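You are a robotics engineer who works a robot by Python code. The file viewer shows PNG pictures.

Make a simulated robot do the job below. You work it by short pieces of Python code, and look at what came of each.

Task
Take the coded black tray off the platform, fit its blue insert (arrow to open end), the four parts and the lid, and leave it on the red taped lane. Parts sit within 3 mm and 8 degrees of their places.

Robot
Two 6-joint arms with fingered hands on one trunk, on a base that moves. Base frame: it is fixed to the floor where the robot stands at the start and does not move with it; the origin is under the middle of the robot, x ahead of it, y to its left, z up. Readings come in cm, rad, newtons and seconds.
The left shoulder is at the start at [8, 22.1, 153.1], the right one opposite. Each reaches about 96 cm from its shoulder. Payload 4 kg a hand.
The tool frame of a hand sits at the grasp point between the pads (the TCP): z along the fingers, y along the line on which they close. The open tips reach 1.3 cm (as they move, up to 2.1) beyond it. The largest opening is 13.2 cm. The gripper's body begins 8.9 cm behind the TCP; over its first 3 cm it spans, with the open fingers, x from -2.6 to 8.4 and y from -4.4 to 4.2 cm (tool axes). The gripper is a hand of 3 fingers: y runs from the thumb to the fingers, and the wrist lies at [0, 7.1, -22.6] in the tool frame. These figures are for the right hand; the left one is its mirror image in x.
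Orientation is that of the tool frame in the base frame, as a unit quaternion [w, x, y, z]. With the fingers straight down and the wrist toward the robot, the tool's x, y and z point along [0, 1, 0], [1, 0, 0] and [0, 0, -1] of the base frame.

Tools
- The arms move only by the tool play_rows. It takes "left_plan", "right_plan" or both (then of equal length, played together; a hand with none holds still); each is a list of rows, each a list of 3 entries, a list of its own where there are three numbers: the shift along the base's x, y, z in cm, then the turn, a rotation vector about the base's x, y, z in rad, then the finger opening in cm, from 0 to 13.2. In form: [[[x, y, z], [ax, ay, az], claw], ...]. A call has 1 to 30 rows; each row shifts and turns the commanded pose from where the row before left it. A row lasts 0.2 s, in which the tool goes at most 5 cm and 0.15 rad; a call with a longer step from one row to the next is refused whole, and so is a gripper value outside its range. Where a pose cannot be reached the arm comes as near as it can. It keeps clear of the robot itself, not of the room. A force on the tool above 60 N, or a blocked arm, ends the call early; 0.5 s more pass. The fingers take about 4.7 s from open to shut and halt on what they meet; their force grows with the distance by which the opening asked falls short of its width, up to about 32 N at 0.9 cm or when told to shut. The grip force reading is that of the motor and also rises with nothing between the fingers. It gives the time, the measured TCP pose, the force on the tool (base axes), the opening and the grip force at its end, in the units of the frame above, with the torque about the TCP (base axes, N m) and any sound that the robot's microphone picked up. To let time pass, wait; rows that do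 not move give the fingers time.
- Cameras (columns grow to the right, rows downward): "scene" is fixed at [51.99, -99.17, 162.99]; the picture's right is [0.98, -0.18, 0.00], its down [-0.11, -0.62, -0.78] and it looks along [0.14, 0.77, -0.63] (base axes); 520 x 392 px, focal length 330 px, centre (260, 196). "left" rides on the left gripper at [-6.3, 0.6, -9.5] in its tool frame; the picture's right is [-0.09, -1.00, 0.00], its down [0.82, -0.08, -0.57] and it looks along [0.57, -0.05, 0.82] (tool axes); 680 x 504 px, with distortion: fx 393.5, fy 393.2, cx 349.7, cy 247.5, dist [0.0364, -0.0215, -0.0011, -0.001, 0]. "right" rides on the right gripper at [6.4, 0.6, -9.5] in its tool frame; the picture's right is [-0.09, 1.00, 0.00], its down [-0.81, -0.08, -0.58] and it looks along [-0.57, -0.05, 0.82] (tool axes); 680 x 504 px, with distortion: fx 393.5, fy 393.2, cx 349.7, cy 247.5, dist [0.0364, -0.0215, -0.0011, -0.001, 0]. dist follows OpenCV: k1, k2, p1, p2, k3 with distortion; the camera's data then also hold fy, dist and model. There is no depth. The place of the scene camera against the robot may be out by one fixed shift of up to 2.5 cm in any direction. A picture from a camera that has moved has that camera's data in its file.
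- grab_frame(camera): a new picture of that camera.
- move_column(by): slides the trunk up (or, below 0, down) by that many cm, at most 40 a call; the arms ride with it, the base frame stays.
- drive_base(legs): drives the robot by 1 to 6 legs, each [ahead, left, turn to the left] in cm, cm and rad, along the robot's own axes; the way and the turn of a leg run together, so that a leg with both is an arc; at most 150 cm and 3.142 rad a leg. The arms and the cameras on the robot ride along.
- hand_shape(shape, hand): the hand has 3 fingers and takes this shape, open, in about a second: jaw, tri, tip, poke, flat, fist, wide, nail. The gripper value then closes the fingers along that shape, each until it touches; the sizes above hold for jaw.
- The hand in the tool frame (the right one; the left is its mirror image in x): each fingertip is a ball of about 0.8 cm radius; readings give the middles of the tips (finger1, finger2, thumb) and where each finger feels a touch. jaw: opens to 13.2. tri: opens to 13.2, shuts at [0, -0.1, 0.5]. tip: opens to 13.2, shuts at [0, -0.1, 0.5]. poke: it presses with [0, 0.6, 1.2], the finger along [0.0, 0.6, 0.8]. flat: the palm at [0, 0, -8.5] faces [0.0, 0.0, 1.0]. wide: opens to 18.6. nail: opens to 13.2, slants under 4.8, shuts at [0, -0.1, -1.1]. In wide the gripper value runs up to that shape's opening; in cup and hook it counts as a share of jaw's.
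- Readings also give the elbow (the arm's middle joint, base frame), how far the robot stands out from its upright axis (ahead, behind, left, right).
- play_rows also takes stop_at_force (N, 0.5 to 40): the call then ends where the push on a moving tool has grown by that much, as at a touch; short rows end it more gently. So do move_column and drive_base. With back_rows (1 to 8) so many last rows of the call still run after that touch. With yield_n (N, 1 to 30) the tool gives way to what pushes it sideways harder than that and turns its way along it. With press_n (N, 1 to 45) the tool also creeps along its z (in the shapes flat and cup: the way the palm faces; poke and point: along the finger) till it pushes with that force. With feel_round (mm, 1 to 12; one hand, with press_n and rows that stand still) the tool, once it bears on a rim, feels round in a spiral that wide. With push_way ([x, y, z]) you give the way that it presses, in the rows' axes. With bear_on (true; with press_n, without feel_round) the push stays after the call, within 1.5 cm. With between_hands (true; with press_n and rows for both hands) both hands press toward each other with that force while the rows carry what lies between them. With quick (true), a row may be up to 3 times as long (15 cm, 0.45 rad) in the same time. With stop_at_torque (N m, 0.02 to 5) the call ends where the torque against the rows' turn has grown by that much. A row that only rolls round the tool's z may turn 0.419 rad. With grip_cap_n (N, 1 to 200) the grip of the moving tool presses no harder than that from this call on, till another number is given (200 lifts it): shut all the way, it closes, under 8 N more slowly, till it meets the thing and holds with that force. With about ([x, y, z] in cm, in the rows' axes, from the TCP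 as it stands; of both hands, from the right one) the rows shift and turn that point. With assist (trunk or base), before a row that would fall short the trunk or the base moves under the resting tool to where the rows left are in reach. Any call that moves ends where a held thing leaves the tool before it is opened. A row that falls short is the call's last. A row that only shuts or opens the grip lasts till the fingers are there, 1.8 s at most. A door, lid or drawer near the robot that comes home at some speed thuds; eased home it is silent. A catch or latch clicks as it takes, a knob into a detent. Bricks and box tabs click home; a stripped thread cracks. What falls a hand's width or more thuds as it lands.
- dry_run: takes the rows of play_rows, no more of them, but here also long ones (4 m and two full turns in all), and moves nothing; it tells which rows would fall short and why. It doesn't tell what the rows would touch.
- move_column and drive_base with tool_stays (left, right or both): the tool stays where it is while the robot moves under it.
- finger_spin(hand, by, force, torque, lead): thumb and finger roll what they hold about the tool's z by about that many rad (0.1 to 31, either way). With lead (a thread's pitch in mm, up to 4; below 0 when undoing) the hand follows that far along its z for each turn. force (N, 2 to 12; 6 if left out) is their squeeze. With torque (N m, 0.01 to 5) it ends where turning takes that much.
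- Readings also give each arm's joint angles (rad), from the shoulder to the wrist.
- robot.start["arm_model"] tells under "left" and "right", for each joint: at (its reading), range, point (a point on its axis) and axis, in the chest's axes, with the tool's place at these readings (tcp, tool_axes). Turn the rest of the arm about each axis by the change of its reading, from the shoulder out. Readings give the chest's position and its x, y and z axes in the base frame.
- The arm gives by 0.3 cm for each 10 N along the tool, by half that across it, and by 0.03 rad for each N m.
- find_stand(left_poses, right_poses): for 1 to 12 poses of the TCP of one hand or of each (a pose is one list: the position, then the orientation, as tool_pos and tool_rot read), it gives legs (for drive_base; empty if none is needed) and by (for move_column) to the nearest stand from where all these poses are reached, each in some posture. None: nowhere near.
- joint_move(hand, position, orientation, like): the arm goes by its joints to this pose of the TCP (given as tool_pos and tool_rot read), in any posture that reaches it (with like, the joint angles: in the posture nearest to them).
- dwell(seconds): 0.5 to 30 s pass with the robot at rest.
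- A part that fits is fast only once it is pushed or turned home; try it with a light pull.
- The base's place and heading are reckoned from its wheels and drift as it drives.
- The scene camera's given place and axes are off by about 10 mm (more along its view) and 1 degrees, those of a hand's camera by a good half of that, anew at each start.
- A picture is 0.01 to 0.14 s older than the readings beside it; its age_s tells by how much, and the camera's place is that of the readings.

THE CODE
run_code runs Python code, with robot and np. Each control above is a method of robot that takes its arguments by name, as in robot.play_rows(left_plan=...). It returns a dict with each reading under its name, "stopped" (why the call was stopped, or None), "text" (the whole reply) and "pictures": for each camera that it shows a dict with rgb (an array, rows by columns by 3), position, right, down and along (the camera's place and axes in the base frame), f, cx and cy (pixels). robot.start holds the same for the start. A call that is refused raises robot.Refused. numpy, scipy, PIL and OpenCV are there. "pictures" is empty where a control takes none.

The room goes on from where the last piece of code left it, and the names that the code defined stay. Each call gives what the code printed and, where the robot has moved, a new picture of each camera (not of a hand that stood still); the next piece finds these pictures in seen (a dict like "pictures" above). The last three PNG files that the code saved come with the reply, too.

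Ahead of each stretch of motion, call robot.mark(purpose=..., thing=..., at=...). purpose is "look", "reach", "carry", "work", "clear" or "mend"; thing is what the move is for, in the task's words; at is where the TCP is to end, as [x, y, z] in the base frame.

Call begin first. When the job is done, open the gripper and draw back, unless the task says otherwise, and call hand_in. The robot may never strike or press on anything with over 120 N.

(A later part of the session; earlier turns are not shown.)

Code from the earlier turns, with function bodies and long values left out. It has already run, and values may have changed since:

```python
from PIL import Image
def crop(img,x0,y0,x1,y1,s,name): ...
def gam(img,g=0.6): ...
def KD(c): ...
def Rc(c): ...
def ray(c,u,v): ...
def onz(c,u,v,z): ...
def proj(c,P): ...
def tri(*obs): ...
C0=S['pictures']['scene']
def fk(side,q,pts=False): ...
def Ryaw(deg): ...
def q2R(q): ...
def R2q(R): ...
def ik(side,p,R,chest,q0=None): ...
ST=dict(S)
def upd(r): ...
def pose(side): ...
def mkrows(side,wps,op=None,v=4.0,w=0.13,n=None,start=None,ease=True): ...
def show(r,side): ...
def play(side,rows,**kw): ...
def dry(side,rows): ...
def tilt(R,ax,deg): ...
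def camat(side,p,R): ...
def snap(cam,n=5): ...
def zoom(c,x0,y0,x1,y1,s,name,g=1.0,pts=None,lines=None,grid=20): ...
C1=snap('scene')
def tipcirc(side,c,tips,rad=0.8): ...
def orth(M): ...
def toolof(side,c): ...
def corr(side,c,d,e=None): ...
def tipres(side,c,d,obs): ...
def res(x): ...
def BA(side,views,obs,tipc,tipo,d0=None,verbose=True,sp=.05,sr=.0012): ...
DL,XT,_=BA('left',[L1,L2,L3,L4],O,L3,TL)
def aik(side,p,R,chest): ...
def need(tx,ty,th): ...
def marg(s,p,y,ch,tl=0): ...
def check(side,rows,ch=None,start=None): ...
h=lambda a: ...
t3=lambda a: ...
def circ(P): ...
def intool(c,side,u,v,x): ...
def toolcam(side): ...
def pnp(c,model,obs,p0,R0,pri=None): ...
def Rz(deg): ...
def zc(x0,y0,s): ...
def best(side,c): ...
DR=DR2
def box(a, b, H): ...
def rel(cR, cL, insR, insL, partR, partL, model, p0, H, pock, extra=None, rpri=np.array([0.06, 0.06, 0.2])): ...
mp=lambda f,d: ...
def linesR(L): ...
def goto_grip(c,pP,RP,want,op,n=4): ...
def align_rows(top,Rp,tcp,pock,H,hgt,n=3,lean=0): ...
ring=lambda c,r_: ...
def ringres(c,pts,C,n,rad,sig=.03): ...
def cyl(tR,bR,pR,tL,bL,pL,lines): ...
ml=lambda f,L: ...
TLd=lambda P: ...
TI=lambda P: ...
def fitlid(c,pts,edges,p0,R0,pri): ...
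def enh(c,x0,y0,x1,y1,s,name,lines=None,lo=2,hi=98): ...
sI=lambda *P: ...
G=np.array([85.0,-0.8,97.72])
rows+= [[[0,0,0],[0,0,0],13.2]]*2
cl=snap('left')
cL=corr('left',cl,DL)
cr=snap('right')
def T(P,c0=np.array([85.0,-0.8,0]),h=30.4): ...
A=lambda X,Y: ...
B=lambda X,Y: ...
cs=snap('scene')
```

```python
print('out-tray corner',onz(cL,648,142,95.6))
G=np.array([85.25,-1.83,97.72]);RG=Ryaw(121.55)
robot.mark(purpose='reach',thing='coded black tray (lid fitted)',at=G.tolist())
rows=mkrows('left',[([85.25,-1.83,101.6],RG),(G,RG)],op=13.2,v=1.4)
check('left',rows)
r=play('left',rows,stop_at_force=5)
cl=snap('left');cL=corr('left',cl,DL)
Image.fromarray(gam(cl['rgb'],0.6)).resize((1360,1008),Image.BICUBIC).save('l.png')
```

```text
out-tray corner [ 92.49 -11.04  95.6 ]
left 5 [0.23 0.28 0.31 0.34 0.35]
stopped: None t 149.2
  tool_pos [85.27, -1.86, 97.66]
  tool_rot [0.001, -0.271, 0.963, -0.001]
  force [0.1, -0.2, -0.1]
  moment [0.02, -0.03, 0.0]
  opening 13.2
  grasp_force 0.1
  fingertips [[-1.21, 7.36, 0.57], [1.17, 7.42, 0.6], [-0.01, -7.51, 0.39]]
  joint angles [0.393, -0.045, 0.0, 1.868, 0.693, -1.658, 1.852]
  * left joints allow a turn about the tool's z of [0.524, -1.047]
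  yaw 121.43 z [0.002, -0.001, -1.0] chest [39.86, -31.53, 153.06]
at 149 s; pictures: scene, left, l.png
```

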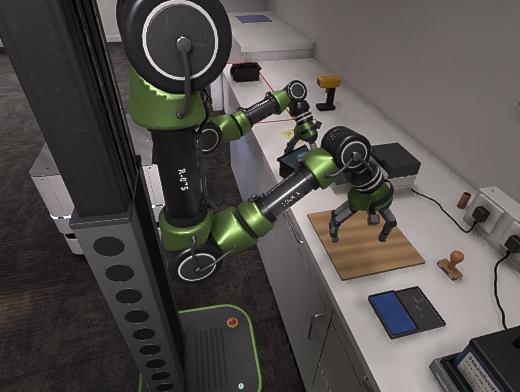

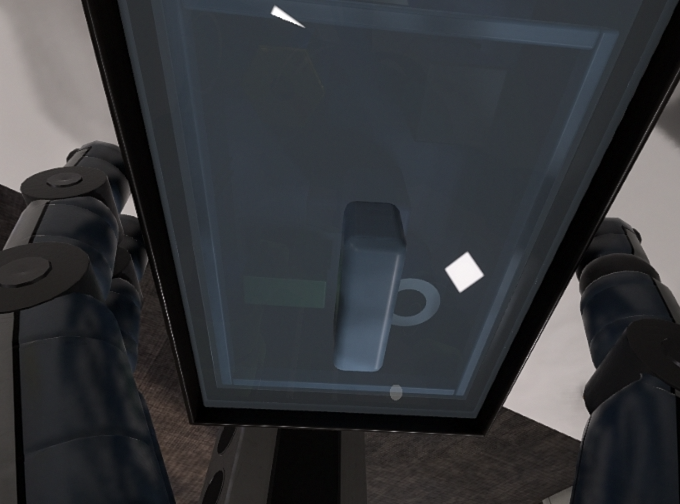

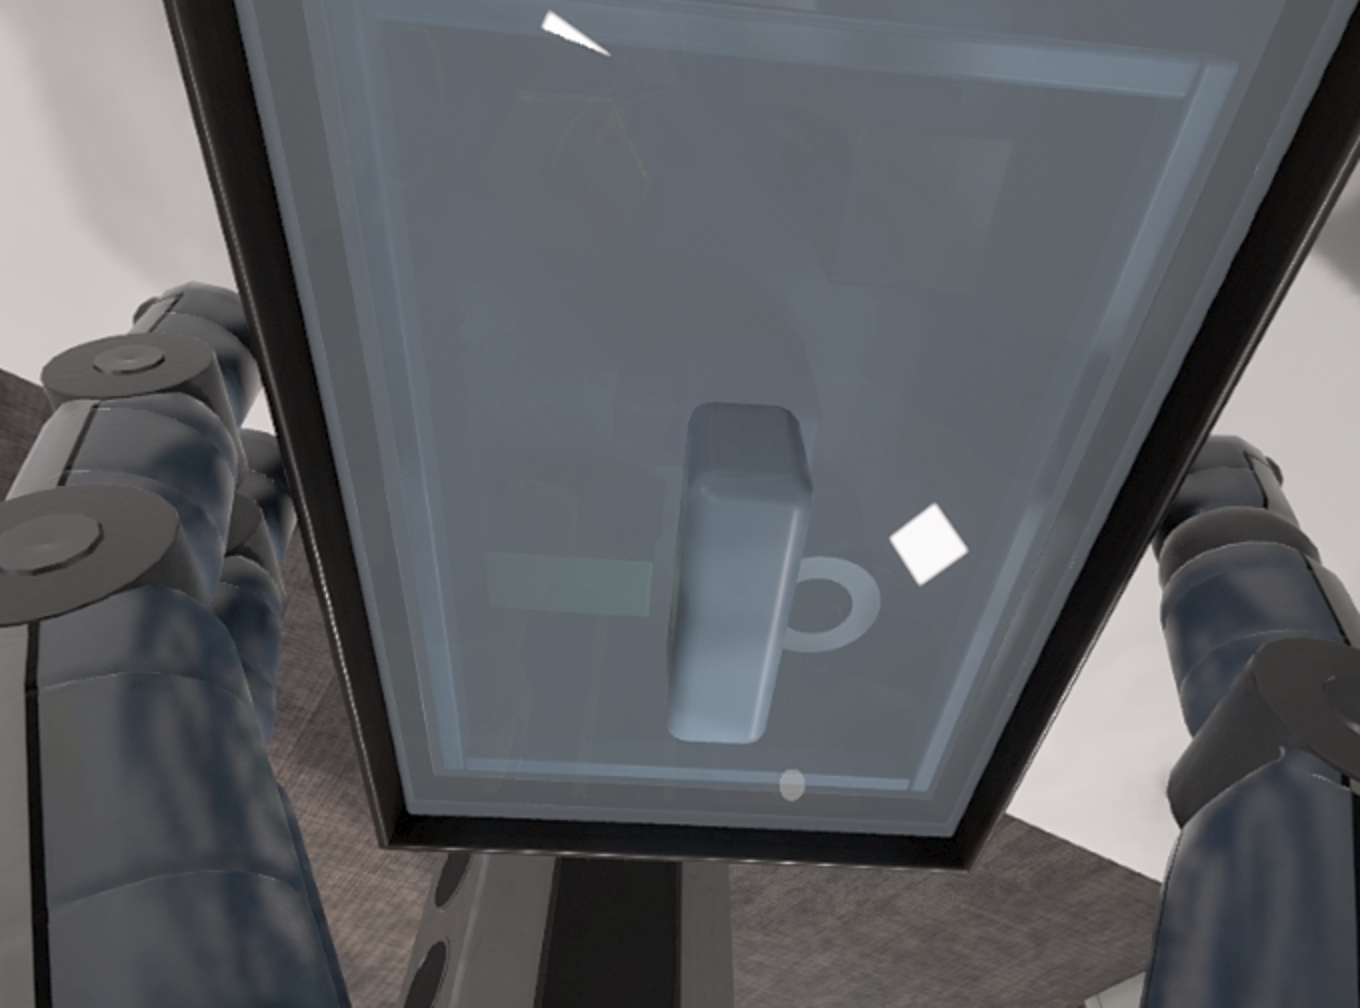

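```python
cBefore=cl
r=play('left',[[[0,0,0],[0,0,0],9.0]]*3,grip_cap_n=25)
if 10.0<r['left_opening']<11.3 and r['left_grasp_force']>15:
    robot.mark(purpose='carry',thing='coded black tray to the red taped lane',at=[82.5,58,97.7])
    p,R=pose('left')
    r=play('left',[[[0,0,dz],[0,0,0],9.0] for dz in (0.3,0.7,1.1,1.3,1.1,0.7,0.3)])
cl=snap('left');cL=corr('left',cl,DL)
Image.fromarray(gam(cl['rgb'],0.6)).resize((1360,1008),Image.BICUBIC).save('l.png')
cs=snap('scene');zoom(cs,215,50,365,200,7,'s.png',0.8)
```

```text
stopped: None t 151.1
  tool_pos [85.23, -1.82, 97.63]
  tool_rot [0.0, -0.271, 0.963, -0.001]
  force [-0.6, 0.5, -1.0]
  moment [-0.02, -0.03, 0.0]
  opening 10.35
  grasp_force 24.6
  fingertips [[-1.27, 6.05, 0.51], [1.18, 6.17, 0.47], [0.0, -5.87, 0.47]]
  joint angles [0.391, -0.047, 0.0, 1.868, 0.691, -1.656, 1.852]
  * left_mean force [0.16, -0.05, -0.22]
  * left_touch [[-1.18, 5.79, -0.64], [1.14, 5.83, -0.62], [-0.02, -5.44, -1.7]]
  * right_mean force [0.01, -0.01, -0.17]
  * left joints allow a turn about the tool's z of [0.524, -1.047]
  yaw 121.43 z [0.001, -0.002, -1.0] chest [39.91, -31.48, 153.05]
stopped: None t 153.3
  tool_pos [85.36, -1.75, 103.44]
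  tool_rot [0.001, -0.271, 0.963, -0.001]
  force [0.5, 0.3, -5.5]
  moment [-0.02, 0.04, 0.0]
  opening 10.34
  grasp_force 24.6
  fingertips [[-1.27, 6.05, 0.51], [1.18, 6.17, 0.47], [0.0, -5.87, 0.47]]
  joint angles [0.394, -0.009, 0.0, 1.997, 0.71, -1.785, 1.96]
  * left_touch [[-1.21, 5.83, -0.57], [1.17, 5.85, -0.69], [0.04, -5.43, -1.72]]
  * left joints allow a turn about the tool's z of [0.349, -1.047]
  yaw 121.43 z [0.002, -0.001, -1.0] chest [39.92, -31.39, 153.1]
at 153 s; pictures: scene, left, l.png, s.png
```

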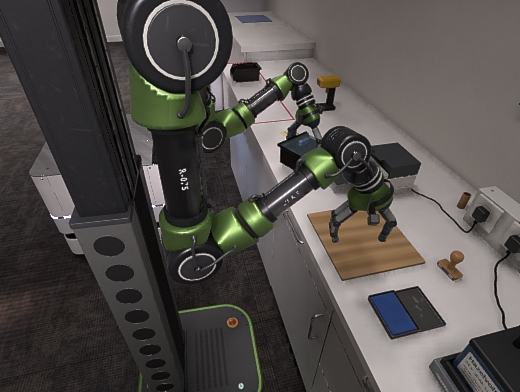

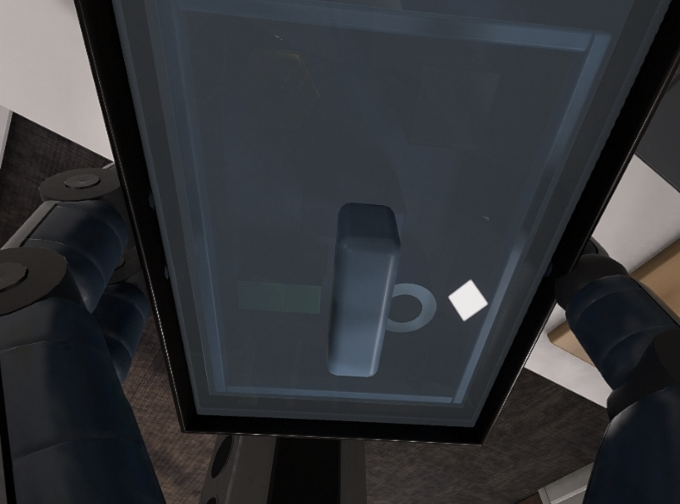

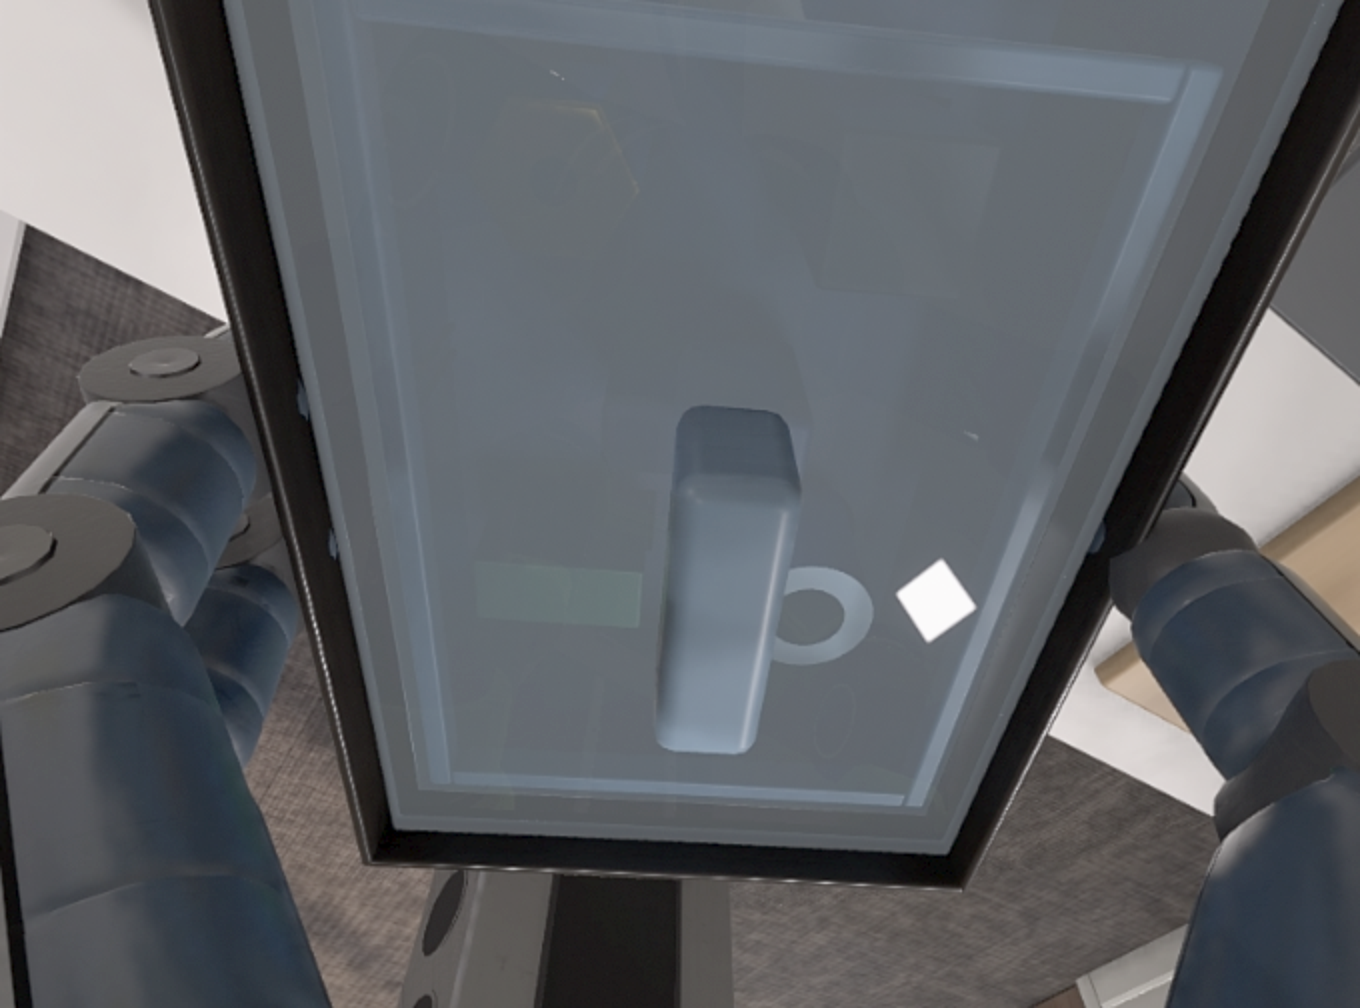

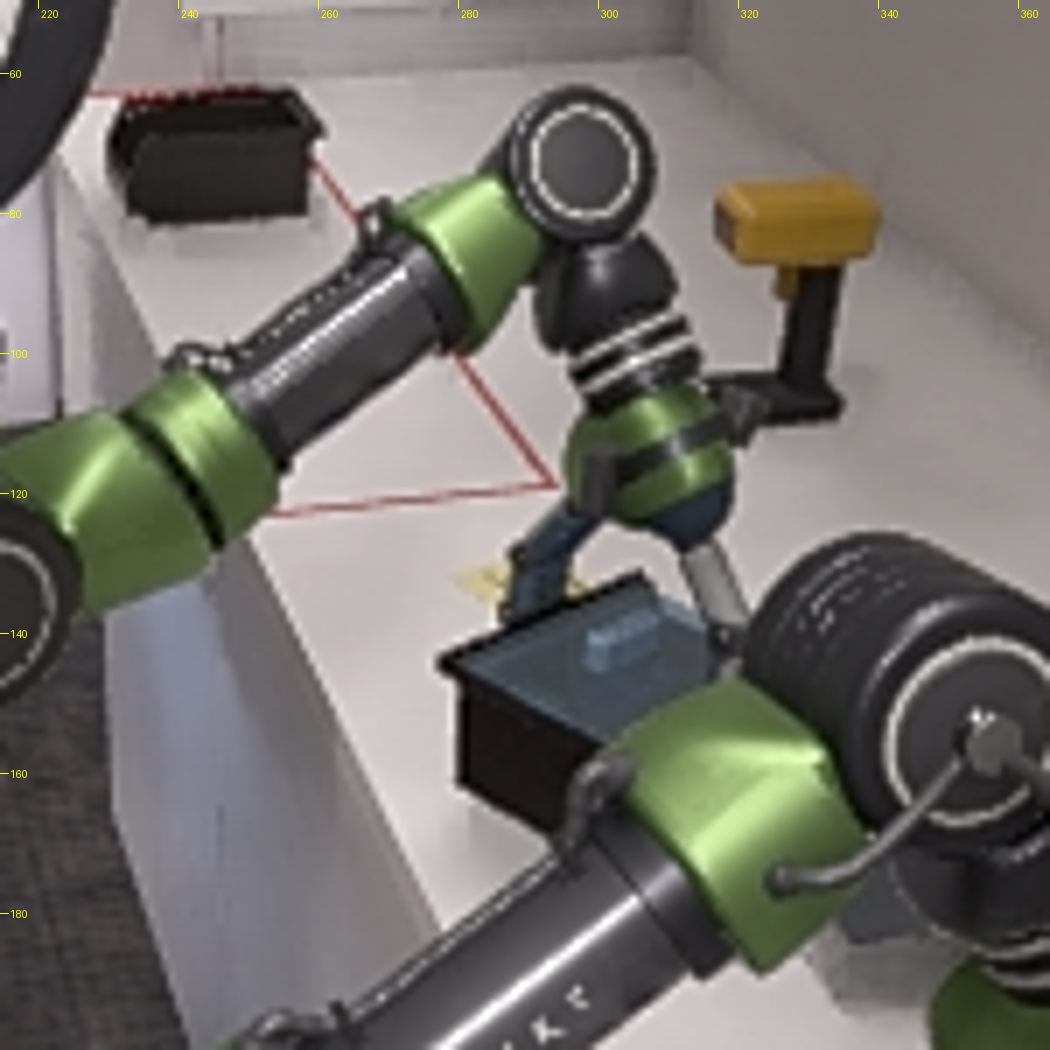

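```python
cHeld=cl
Z=lambda X,Y:(215+X/7-.5,50+Y/7-.5)
for nm,C in (('C0',C0),('C1',C1)):
    for n,uv,z in [('corner',Z(556,484),91.6),('near tape left',Z(272,516),91.6),('inner tape',Z(458,356),91.6),('inner far',Z(312,160),91.6),('edge',Z(250,535),91.6),('edge2',Z(440,930),91.6),('edge far',Z(60,155),91.6),('bin nearL',Z(148,224),91.6),('bin nearR',Z(308,215),91.6),('tray rearL',Z(437,660),105.0),('tray frontL',Z(640,570),105.0)]:
        print(nm,n,onz(C,*uv,z))
p,R=pose('left');print(p+R@[7.78,5.55,-1.55],p+R@[-7.6,5.55,-1.55])
print({k:v for k,v in ST.items() if not k.startswith(('left','right','text'))})
print(ST['right_tool_pos'],ST['right_elbow'])
for dy in (35,40,45):
    ch=np.array(ST['chest position'])+[-2.5,dy,0]
    print(dy,[aik('left',q,Ryaw(183.5),ch)[1].round(2) for q in ([82.5,58,103.4],[82.5,58,97.7],[82.5,58,108],[80,55,112])])
```

```text
C0 corner [94.47 44.99 91.6 ]
C0 near tape left [74.17 43.6  91.6 ]
C0 inner tape [92.69 68.02 91.6 ]
C0 inner far [ 89.43 114.77  91.6 ]
C0 edge [72.26 41.08 91.6 ]
C0 edge2 [75.2  -4.85 91.6 ]
C0 edge far [ 66.56 120.26  91.6 ]
C0 bin nearL [ 72.49 100.82  91.6 ]
C0 bin nearR [ 86.58 100.57  91.6 ]
C0 tray rearL [ 75.59  -0.3  105.  ]
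C0 tray frontL [ 88.27   7.12 105.  ]
C1 corner [94.47 44.99 91.6 ]
C1 near tape left [74.17 43.6  91.6 ]
C1 inner tape [92.69 68.02 91.6 ]
C1 inner far [ 89.43 114.77  91.6 ]
C1 edge [72.26 41.08 91.6 ]
C1 edge2 [75.2  -4.85 91.6 ]
C1 edge far [ 66.56 120.26  91.6 ]
C1 bin nearL [ 72.49 100.82  91.6 ]
C1 bin nearR [ 86.58 100.57  91.6 ]
C1 tray rearL [ 75.59  -0.3  105.  ]
C1 tray frontL [ 88.27   7.12 105.  ]
[ 75.82  -1.07 104.97] [ 88.95   6.95 104.99]
{'stopped': None, 'time_s': 153.3, 'trunk travel left (down, up)': [-78.4, 5.6], 'robot x, y, heading': [39.65, -31.75, -0.005], 'stands out': [53.2, 29.0, 42.2, 30.4], 'chest position': [39.92, -31.39, 153.1], 'chest axes': [[1.0, -0.0045, -0.0019], [0.0045, 1.0, -0.0006], [0.0019, 0.0006, 1.0]], 'pictures': {'scene': {'position': array([ 51.99, -99.17, 162.99]), 'right': array([ 0.98, -0.18,  0.  ]), 'down': array([-0.11, -0.62, -0.78]), 'along': array([ 0.14,  0.77, -0.63]), 'f': 329.9, 'cx': 260.0, 'cy': 196.0, 'age_s': 0.103, 'rgb': array([[[ 92,  85,  82],
        [ 91,  84,  83],
        [ 82,  77,  77],
        ...,
        [101,  95,  93],
        [100,  93,  91],
        [101,  95,  92]],

       [[ 95,  89,  86],
        [ 97,  91,  88],
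        [ 96,  91,  90],
        ...,
        [102,  95,  93],
        [103,  97,  94],
        [103,  97,  93]],

       [[ 98,  93,  89],
        [ 98,  92,  89],
        [ 99,  93,  92],
        ...,
        [104,  96,  94],
        [103,  96,  93],
        [102,  96,  92]],

       ...,

       [[ 47,  43,  41],
        [ 42,  37,  36],
        [ 40,  36,  35],
        ...,
        [ 37,  35,  36],
        [ 36,  34,  36],
        [ 36,  35,  37]],

       [[ 43,  38,  37],
        [ 42,  37,  36],
        [ 37,  32,  31],
        ...,
        [ 36,  35,  36],
        [ 37,  35,  36],
        [ 34,  33,  35]],

       [[ 43,  37,  37],
        [ 43,  37,  36],
        [ 45,  40,  38],
        ...,
        [ 35,  34,  36],
        [ 35,  35,  36],
        [ 35,  34,  36]]], shape=(392, 520, 3), dtype=uint8)}, 'right': {'position': array([ 39.14, -61.23, 107.88]), 'right': array([ 1.  , -0.09, -0.  ]), 'down': array([-0.08, -0.82,  0.57]), 'along': array([-0.05, -0.57, -0.82]), 'f': 393.5, 'cx': 349.7, 'cy': 247.5, 'fy': 393.2, 'dist': array([ 0.04, -0.02, -0.  , -0.  ,  0.  ]), 'model': 'radial', 'age_s': 0.126, 'rgb': array([[[ 66,  59,  54],
        [ 67,  59,  55],
        [ 68,  60,  56],
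        ...,
        [101,  94,  89],
        [101,  94,  88],
        [101,  94,  88]],

       [[ 67,  61,  56],
        [ 69,  62,  57],
        [ 68,  60,  56],
        ...,
        [101,  94,  88],
        [102,  95,  88],
        [102,  96,  89]],

       [[ 68,  61,  56],
        [ 66,  60,  54],
        [ 67,  60,  55],
        ...,
        [102,  95,  88],
        [101,  94,  87],
        [101,  95,  88]],

       ...,

       [[ 34,  35,  40],
        [ 33,  35,  40],
        [ 34,  36,  41],
        ...,
        [ 24,  27,  32],
        [ 23,  26,  31],
        [ 24,  26,  31]],

       [[ 34,  35,  40],
        [ 32,  34,  39],
        [ 34,  37,  41],
        ...,
        [ 25,  28,  32],
        [ 24,  27,  31],
        [ 25,  27,  32]],

       [[ 34,  35,  42],
        [ 35,  36,  41],
        [ 35,  37,  41],
        ...,
        [ 25,  28,  32],
        [ 25,  27,  31],
        [ 26,  26,  31]]], shape=(504, 680, 3), dtype=uint8)}, 'left': {'position': array([ 68.72,  15.54, 108.57]), 'right': array([-0.88, -0.09, -0.48]), 'down': array([-0.34,  0.81,  0.47]), 'along': array([ 0.34,  0.57, -0.74]), 'f': 393.5, 'cx': 349.7, 'cy': 247.5, 'fy': 393.2, 'dist': array([ 0.04, -0.02, -0.  , -0.  ,  0.  ]), 'model': 'radial', 'age_s': 0.125, 'rgb': array([[[155, 148, 144],
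        [155, 149, 145],
        [155, 150, 146],
        ...,
        [ 38,  35,  34],
        [ 39,  36,  34],
        [ 37,  34,  31]],

       [[154, 147, 144],
        [154, 147, 144],
        [154, 148, 144],
        ...,
        [ 35,  32,  31],
        [ 33,  30,  29],
        [ 32,  29,  27]],

       [[155, 148, 145],
        [155, 148, 145],
        [155, 148, 144],
        ...,
        [ 29,  25,  25],
        [ 28,  24,  24],
        [ 29,  26,  25]],

       ...,

       [[ 89,  89,  88],
        [ 90,  89,  88],
        [ 89,  88,  87],
        ...,
        [ 35,  42,  51],
        [ 35,  42,  51],
        [ 34,  41,  50]],

       [[ 91,  90,  89],
        [ 92,  91,  90],
        [ 90,  88,  88],
        ...,
        [ 35,  42,  50],
        [ 35,  42,  51],
        [ 33,  41,  50]],

       [[ 89,  89,  88],
        [ 90,  89,  89],
        [ 90,  88,  90],
        ...,
        [ 36,  43,  51],
        [ 34,  41,  50],
        [ 35,  41,  51]]], shape=(504, 680, 3), dtype=uint8)}}, 'arm_model': {'left': {'at': [0.00035, 0.6435, 0.0, 0.98088, 0.0, -1.82073, -0.00035], 'range': [[-1.8675, 1.8675], [-1.15192, 2.16421], [0.0, 0.0], [0.03491, 2.56563], [-2.86234, 2.86234], [-2.00713, 2.00713], [-3.00197, 3.00197]], 'point': [[7.51, 22.28, 10.37], [7.54, 22.27, 0.01], [14.32, 22.26, -8.97], [33.16, 22.25, -27.63], [44.3, 22.25, -30.8], [67.52, 22.26, -29.49], [66.18, 22.25, -36.36]], 'axis': [[-0.003, 0.0012, 1.0], [0.0004, -1.0, 0.0012], [0.0, 0.0, 0.0], [0.0004, -1.0, 0.0012], [-0.9984, -0.0005, -0.0566], [0.0004, -1.0, 0.0013], [0.1921, 0.0013, 0.9814]], 'slides': [False, False, False, False, False, False, False], 'tcp': [72.25, 22.23, -52.65], 'tool_axes': [[0.0, 1.0, -0.0013], [0.8752, 0.0006, 0.4837], [0.4837, -0.0012, -0.8752]]}, 'right': {'at': [0.88331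, 0.6065, 0.0, 0.97983, -0.57718, -2.00329, -1.01753], 'range': [[-1.8675, 1.8675], [-1.15192, 2.16421], [0.0, 0.0], [0.03491, 2.56563], [-2.86234, 2.86234], [-2.00713, 2.00713], [-3.00197, 3.00197]], 'point': [[7.51, -21.88, 10.42], [7.54, -21.9, 0.06], [11.64, -26.86, -9.16], [23.17, -40.86, -28.51], [30.16, -49.37, -32.11], [44.92, -67.34, -31.68], [40.45, -67.34, -37.06]], 'axis': [[0.003, -0.0012, -1.0], [-0.7728, -0.6347, -0.0015], [0.0, 0.0, 0.0], [-0.7728, -0.6347, -0.0015], [0.6345, -0.7727, 0.0185], [-0.6546, -0.5246, 0.5443], [-0.639, -0.0007, -0.7692]], 'slides': [False, False, False, False, False, False, False], 'tcp': [37.96, -67.36, -54.27], 'tool_axes': [[0.0004, 1.0, -0.0013], [1.0, -0.0004, 0.0049], [0.0049, -0.0013, -1.0]]}}, 'stopped in row 23 (right hand)': "the force on the tool changed by as much as was asked; the commanded pose now lies on the row's line, as far along as the tool got", 'stopped in row 11 (left hand)': "the force on the tool changed by as much as was asked; the commanded pose now lies on the row's line, as far along as the tool got"}
[83.08, -50.12, 108.4] [45.69, -54.07, 115.39]
35 [np.float64(0.55), np.float64(0.62), np.float64(0.48), np.float64(0.35)]
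40 [np.float64(0.47), np.float64(0.54), np.float64(0.41), np.float64(0.35)]
45 [np.float64(0.37), np.float64(0.44), np.float64(0.33), np.float64(0.26)]
at 153 s; pictures: none, as the robot has not moved
```

```python
robot.mark(purpose='carry',thing='coded black tray to the red taped lane',at=[83,60,97.6])
r=upd(robot.drive_base(legs=[[-2.5,38,0]]));show(r,'left');print(r['robot x, y, heading'],r['right_tool_pos'])
cl=snap('left');cL=corr('left',cl,DL)
Image.fromarray(gam(cl['rgb'],0.6)).resize((1360,1008),Image.BICUBIC).save('l.png')
cs=snap('scene');zoom(cs,215,30,365,180,7,'s.png',0.8)
```

```text
stopped: None t 156.4
  tool_pos [82.7, 36.06, 103.19]
  tool_rot [0.001, -0.269, 0.963, -0.003]
  force [-0.6, 0.0, -5.9]
  moment [-0.02, -0.01, 0.02]
  opening 10.34
  grasp_force 25.1
  fingertips [[-1.27, 6.05, 0.51], [1.18, 6.17, 0.47], [0.0, -5.87, 0.47]]
  joint angles [0.394, -0.012, 0.0, 1.997, 0.71, -1.784, 1.957]
  * left_touch [[-1.16, 5.75, -0.48], [1.24, 5.8, -0.6], [0.02, -5.43, -1.72]]
  yaw 121.21 z [0.004, -0.005, -1.0] chest [37.28, 6.52, 153.11]
[37.29, 6.52, -0.005] [80.3, -12.23, 108.28]
at 156 s; pictures: scene, right, left, l.png, s.png
```

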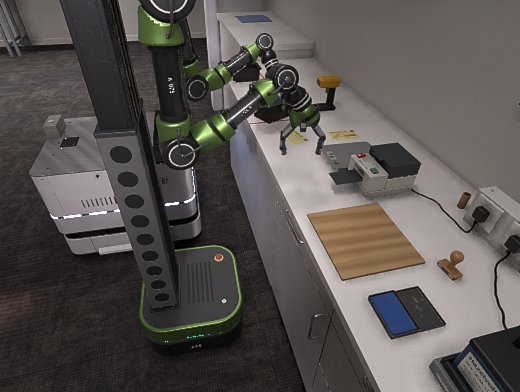

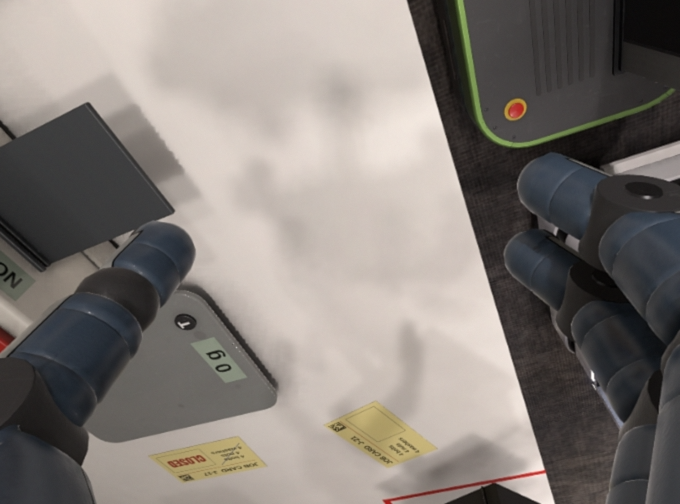

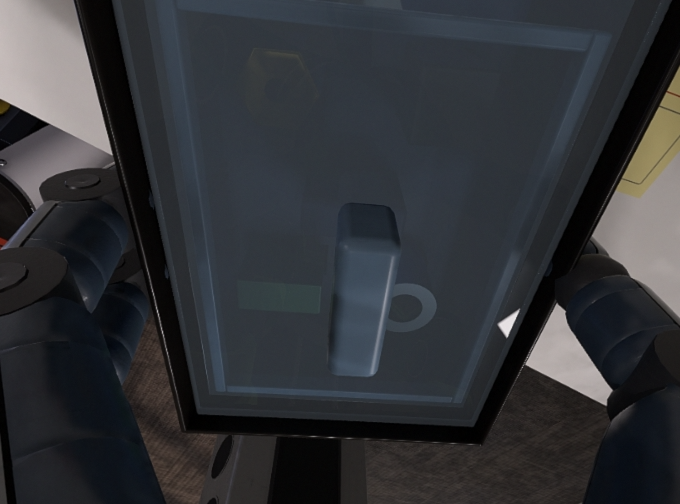

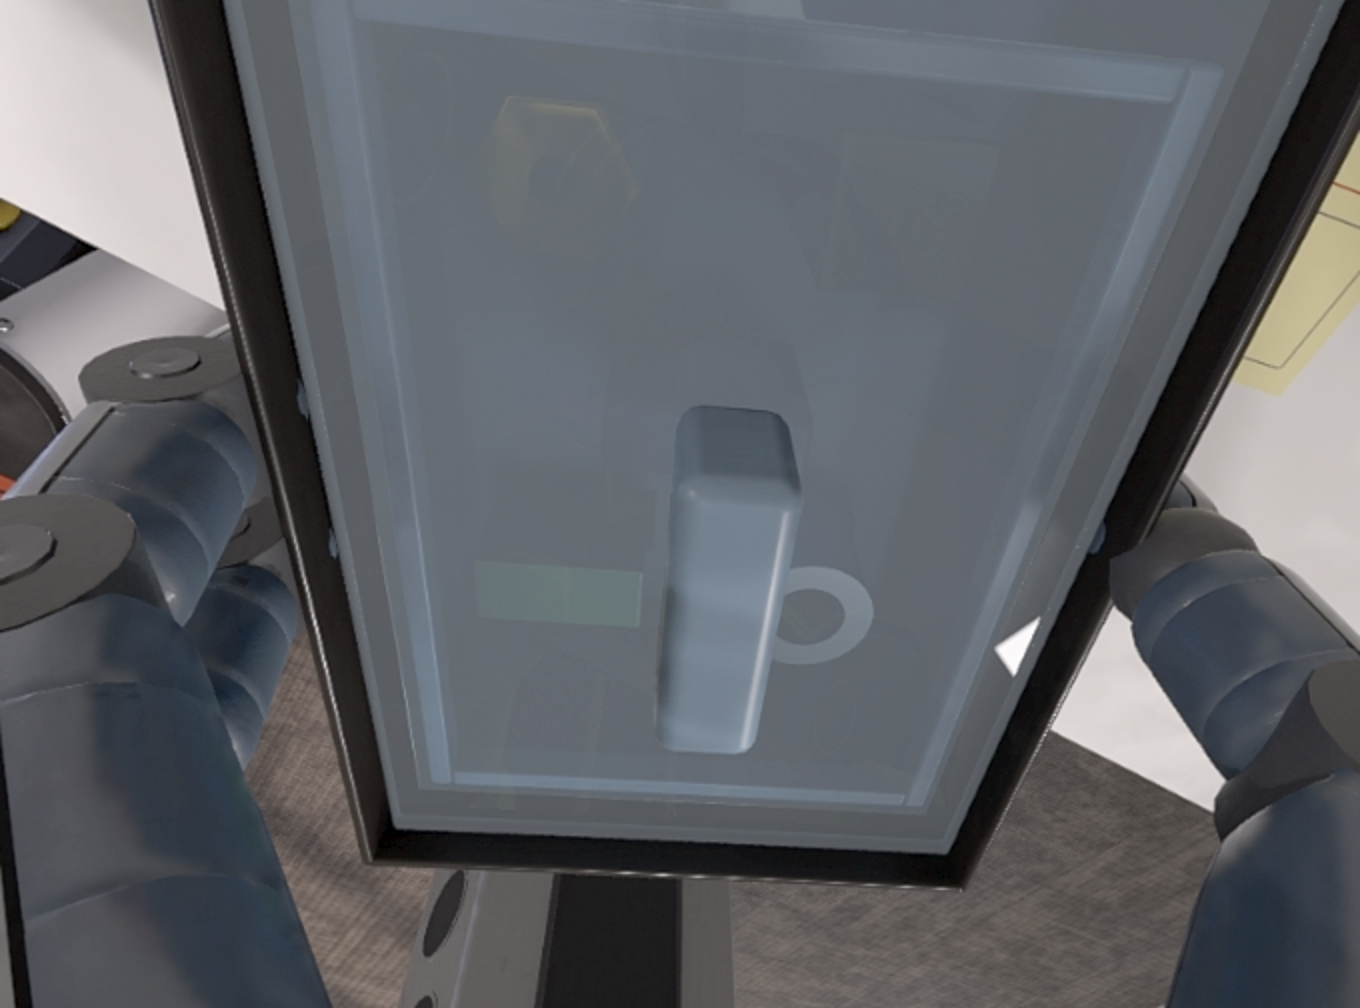

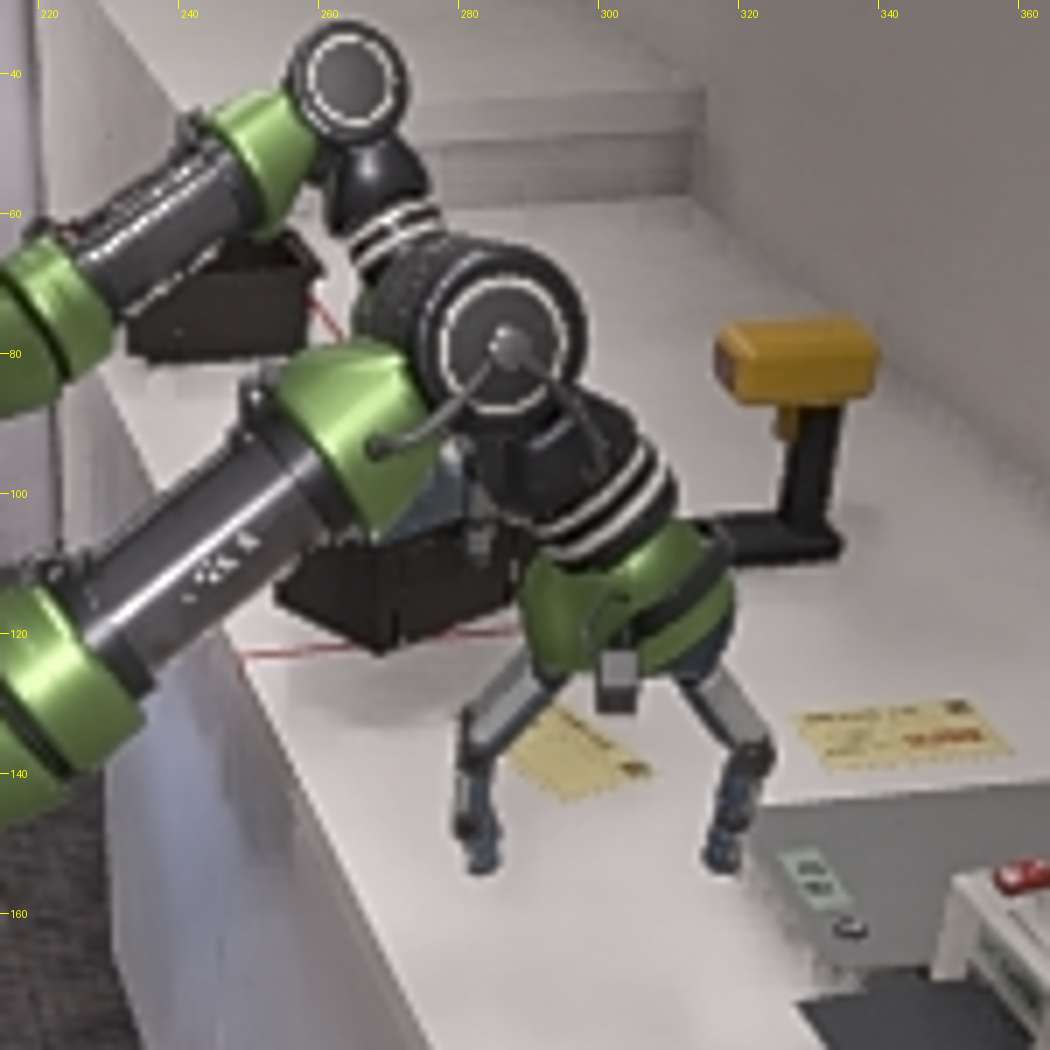

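```python
cr=snap('right');cR=corr('right',cr,DR)
for n,uv in [('corner',(384,500.5)),('tape at edge',(545,471.5)),('edge',(470,225)),('edge0',(408,0))]: print(n,onz(cR,*uv,91.6))
for n,uv in [('edge',(0,98)),('edge',(110,154)),('edge',(528,367)),('edge',(606,406))]: print('L',n,onz(cL,*uv,91.6))
zoom(cr,360,440,580,504,6,'r.png',0.8)
rows=mkrows('left',[([83,56,101.5],Ryaw(174)),([83,60,99.3],Ryaw(183.5))],v=2.5,w=0.09)
check('left',rows);dry('left',rows)
```

```text
corner [94.9  42.45 91.6 ]
tape at edge [72.62 41.45 91.6 ]
edge [75.09  0.07 91.6 ]
edge0 [ 75.8  -15.49  91.6 ]
L edge [72.42 51.06 91.6 ]
L edge [72.71 45.66 91.6 ]
L edge [74.54 11.47 91.6 ]
L edge [75.17  1.09 91.6 ]
left 14 [0.25 0.27 0.3  0.33 0.36 0.39 0.43 0.46 0.5  0.53 0.57 0.61 0.6  0.58]
every row is in reach
left fingertips at the last pose, as now bent (base frame): [[76.8, 60.8, 98.9], [77.0, 58.4, 98.9], [88.9, 60.3, 98.9]]
at 156 s; pictures: scene, r.png
```

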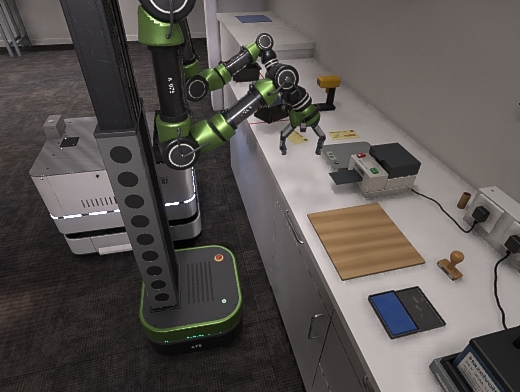

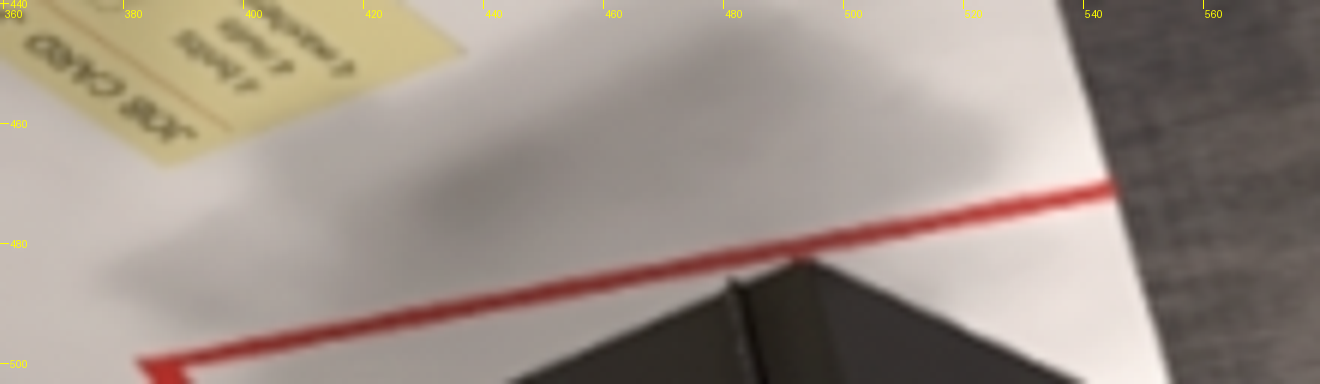

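```python
robot.mark(purpose='carry',thing='coded black tray to the red taped lane',at=[82.8,60,97.6])
rows=mkrows('left',[([82.8,56,101.5],Ryaw(174)),([82.8,60,99.2],Ryaw(183.3))],v=2.5,w=0.09)
r=play('left',rows)
p,R=pose('left')
if r['stopped'] is None and r['left_force'][2]<-3.5:
    rows=mkrows('left',[([p[0],p[1],98.1],Ryaw(183.3)),([p[0],p[1],97.0],None)],n=8,ease=False)
    r=play('left',rows,stop_at_force=4)
cl=snap('left');cL=corr('left',cl,DL)
Image.fromarray(gam(cl['rgb'],0.6)).resize((1360,1008),Image.BICUBIC).save('l.png')
```

```text
stopped: None t 159.7
  tool_pos [82.7, 60.01, 99.18]
  tool_rot [0.001, 0.727, -0.687, -0.004]
  force [0.2, -0.3, -6.0]
  moment [-0.03, -0.01, -0.02]
  opening 10.33
  grasp_force 24.5
  fingertips [[-1.27, 6.05, 0.51], [1.18, 6.17, 0.47], [0.0, -5.87, 0.47]]
  joint angles [0.803, 0.15, 0.0, 1.684, 0.459, -1.311, 2.398]
  * left_touch [[-1.25, 5.78, -0.48], [1.07, 5.81, -0.58], [-0.04, -5.39, -1.7]]
  * left joints allow a turn about the tool's z of [1.222, -0.524]
  yaw -176.76 z [-0.007, 0.004, -1.0] chest [37.36, 6.47, 153.16]
stopped: stopped in row 8 (left hand): the force on the tool changed by as much as was asked; the commanded pose now lies on the row's line, as far along as the tool got t 161.9
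  tool_pos [82.85, 59.94, 97.56]
  tool_rot [-0.001, 0.726, -0.687, 0.0]
  force [-0.2, -0.4, -4.2]
  moment [0.02, 0.0, -0.02]
  opening 10.29
  grasp_force 25.6
  fingertips [[-1.16, 6.06, 0.46], [1.18, 6.17, 0.47], [0.0, -5.87, 0.47]]
  joint angles [0.805, 0.147, 0.0, 1.642, 0.473, -1.267, 2.375]
  * left_touch [[-1.2, 5.75, -0.58], [1.17, 5.76, -0.53], [0.08, -5.45, -1.68]]
  * left joints allow a turn about the tool's z of [1.222, -0.524]
  * stopped in row 8 (left hand) the force on the tool changed by as much as was asked; the commanded pose now lies on the row's line, as far along as the tool got
  yaw -176.84 z [0.001, 0.001, -1.0] chest [37.36, 6.49, 153.15]
at 162 s; pictures: scene, left, l.png
```

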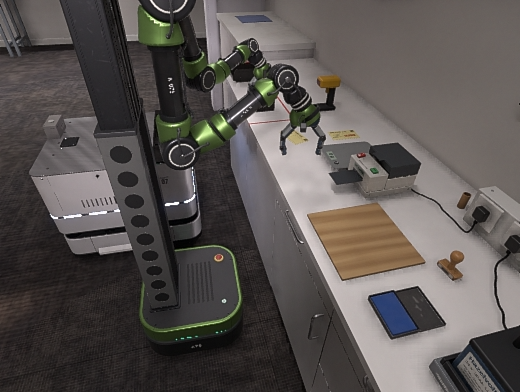

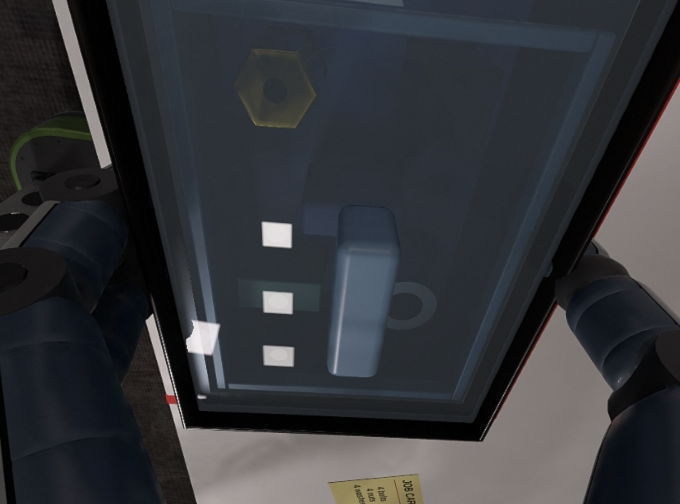

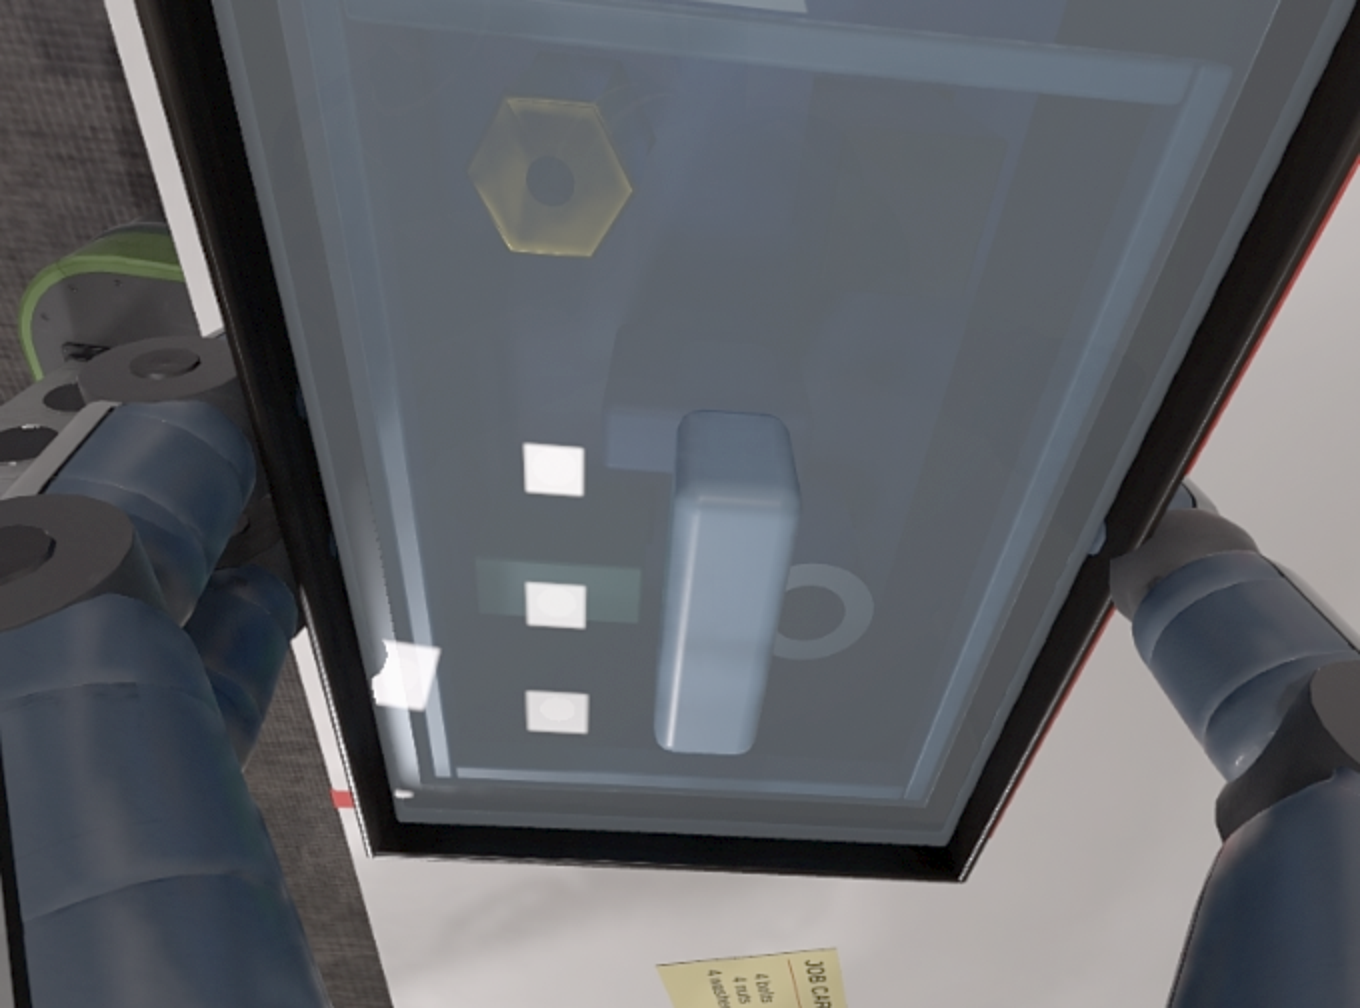

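```python
END=[81.0,66.5,116.0]
robot.mark(purpose='clear',thing='coded black tray on the red taped lane',at=END)
r=play('left',[[[0,0,-0.13],[0,0,0],9.0],[[0,0,0],[0,0,0],13.2],[[0,0,0],[0,0,0],13.2]])
p,R=pose('left')
if r['left_opening']>12.9 and not any(r.get('left_touch') or []):
    rows=mkrows('left',[(p+[0,0,3.0],None),(p+[0,0,6.0],None),(END,None)],op=13.2,v=2.6)
    check('left',rows)
    r=play('left',rows)
cl=snap('left',8);cL=corr('left',cl,DL)
Image.fromarray(gam(cl['rgb'],0.6)).resize((1360,1008),Image.BICUBIC).save('l.png')
```

```text
stopped: None t 163.4
  tool_pos [82.8, 60.09, 97.46]
  tool_rot [-0.002, 0.726, -0.687, -0.001]
  force [-0.1, -0.5, -0.5]
  moment [0.02, 0.01, 0.0]
  opening 13.21
  grasp_force 0.1
  fingertips [[-1.19, 7.43, 0.52], [1.2, 7.45, 0.51], [0.03, -7.49, 0.4]]
  joint angles [0.805, 0.147, 0.0, 1.637, 0.473, -1.262, 2.374]
  * left_mean force [-0.09, -0.2, -0.33]
  * right_mean force [-0.11, 0.07, -0.38]
  * left joints allow a turn about the tool's z of [1.222, -0.524]
  yaw -176.84 z [0.001, 0.004, -1.0] chest [37.26, 6.44, 153.16]
left 9 [0.6  0.57 0.54 0.51 0.48 0.42 0.36 0.31 0.29]
stopped: None t 165.7
  tool_pos [80.68, 66.38, 115.88]
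  tool_rot [0.0, 0.728, -0.685, 0.002]
  force [0.2, -0.4, 0.2]
  moment [-0.02, 0.02, 0.0]
  opening 13.14
  grasp_force 0.0
  fingertips [[-1.19, 7.43, 0.52], [1.2, 7.45, 0.51], [0.03, -7.49, 0.4]]
  joint angles [0.932, 0.398, 0.0, 1.855, 0.522, -1.728, 2.503]
  * left joints allow a turn about the tool's z of [0.524, -0.524]
  yaw -176.51 z [0.003, -0.003, -1.0] chest [37.35, 6.36, 153.2]
at 166 s; pictures: scene, left, l.png
```

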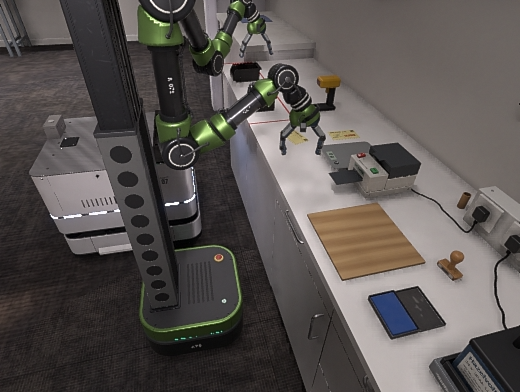

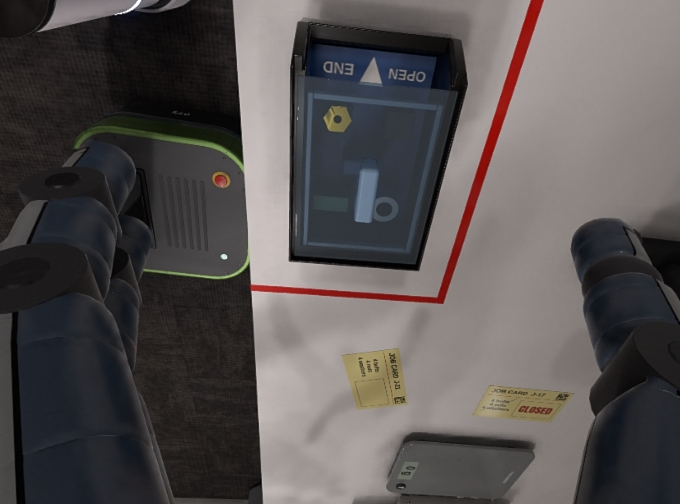

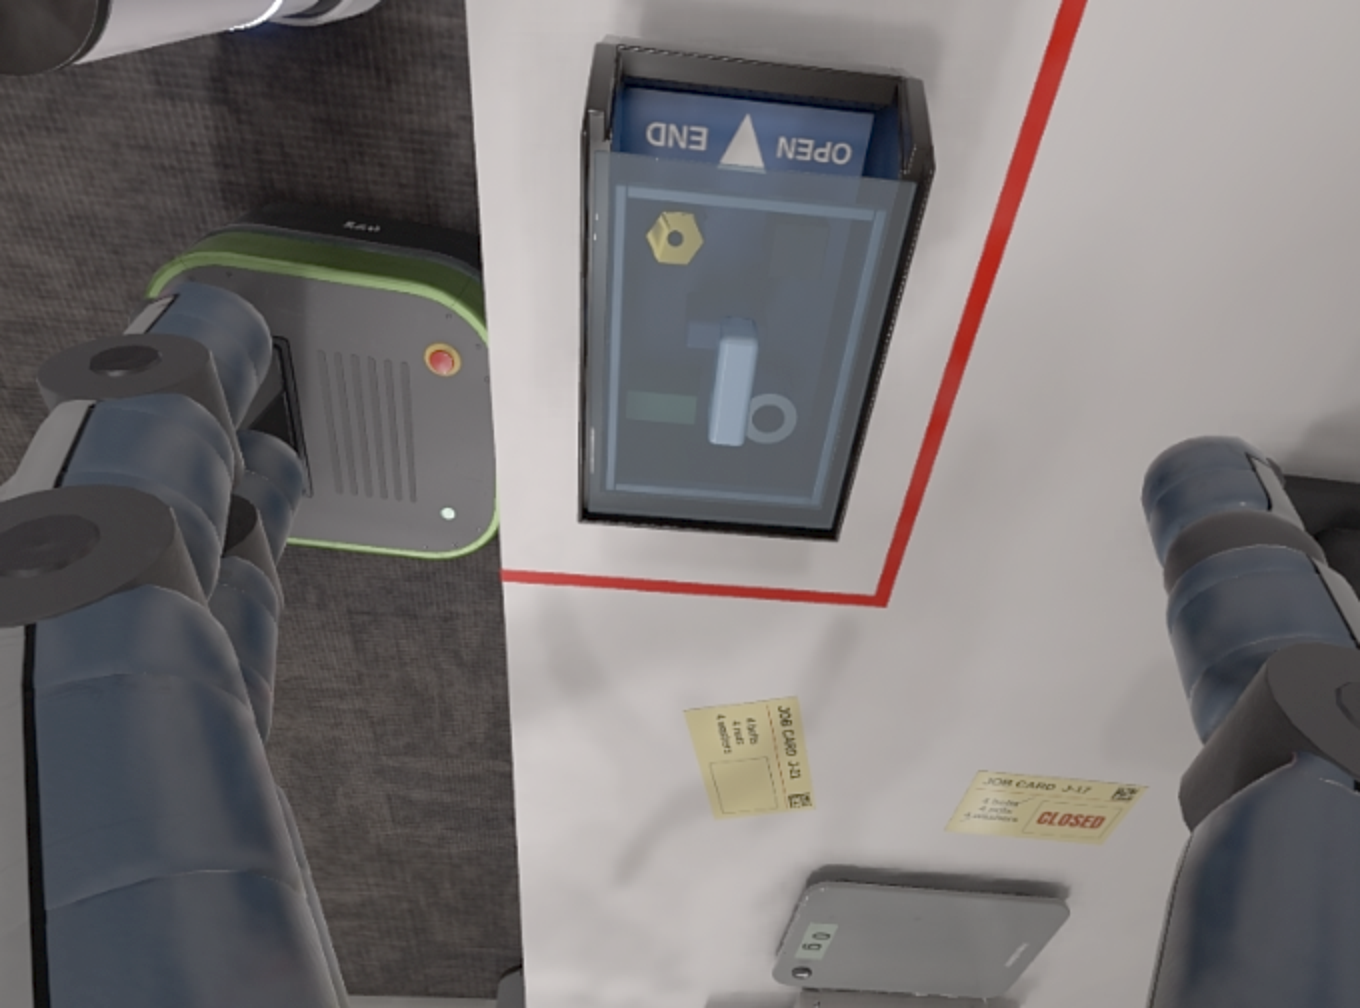

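```python
zoom(cl,280,10,480,280,5,'a.png',0.55)
enh(cl,305,95,445,250,7,'b.png',lo=1,hi=85)
```

```text
at 166 s; pictures: a.png, b.png
```

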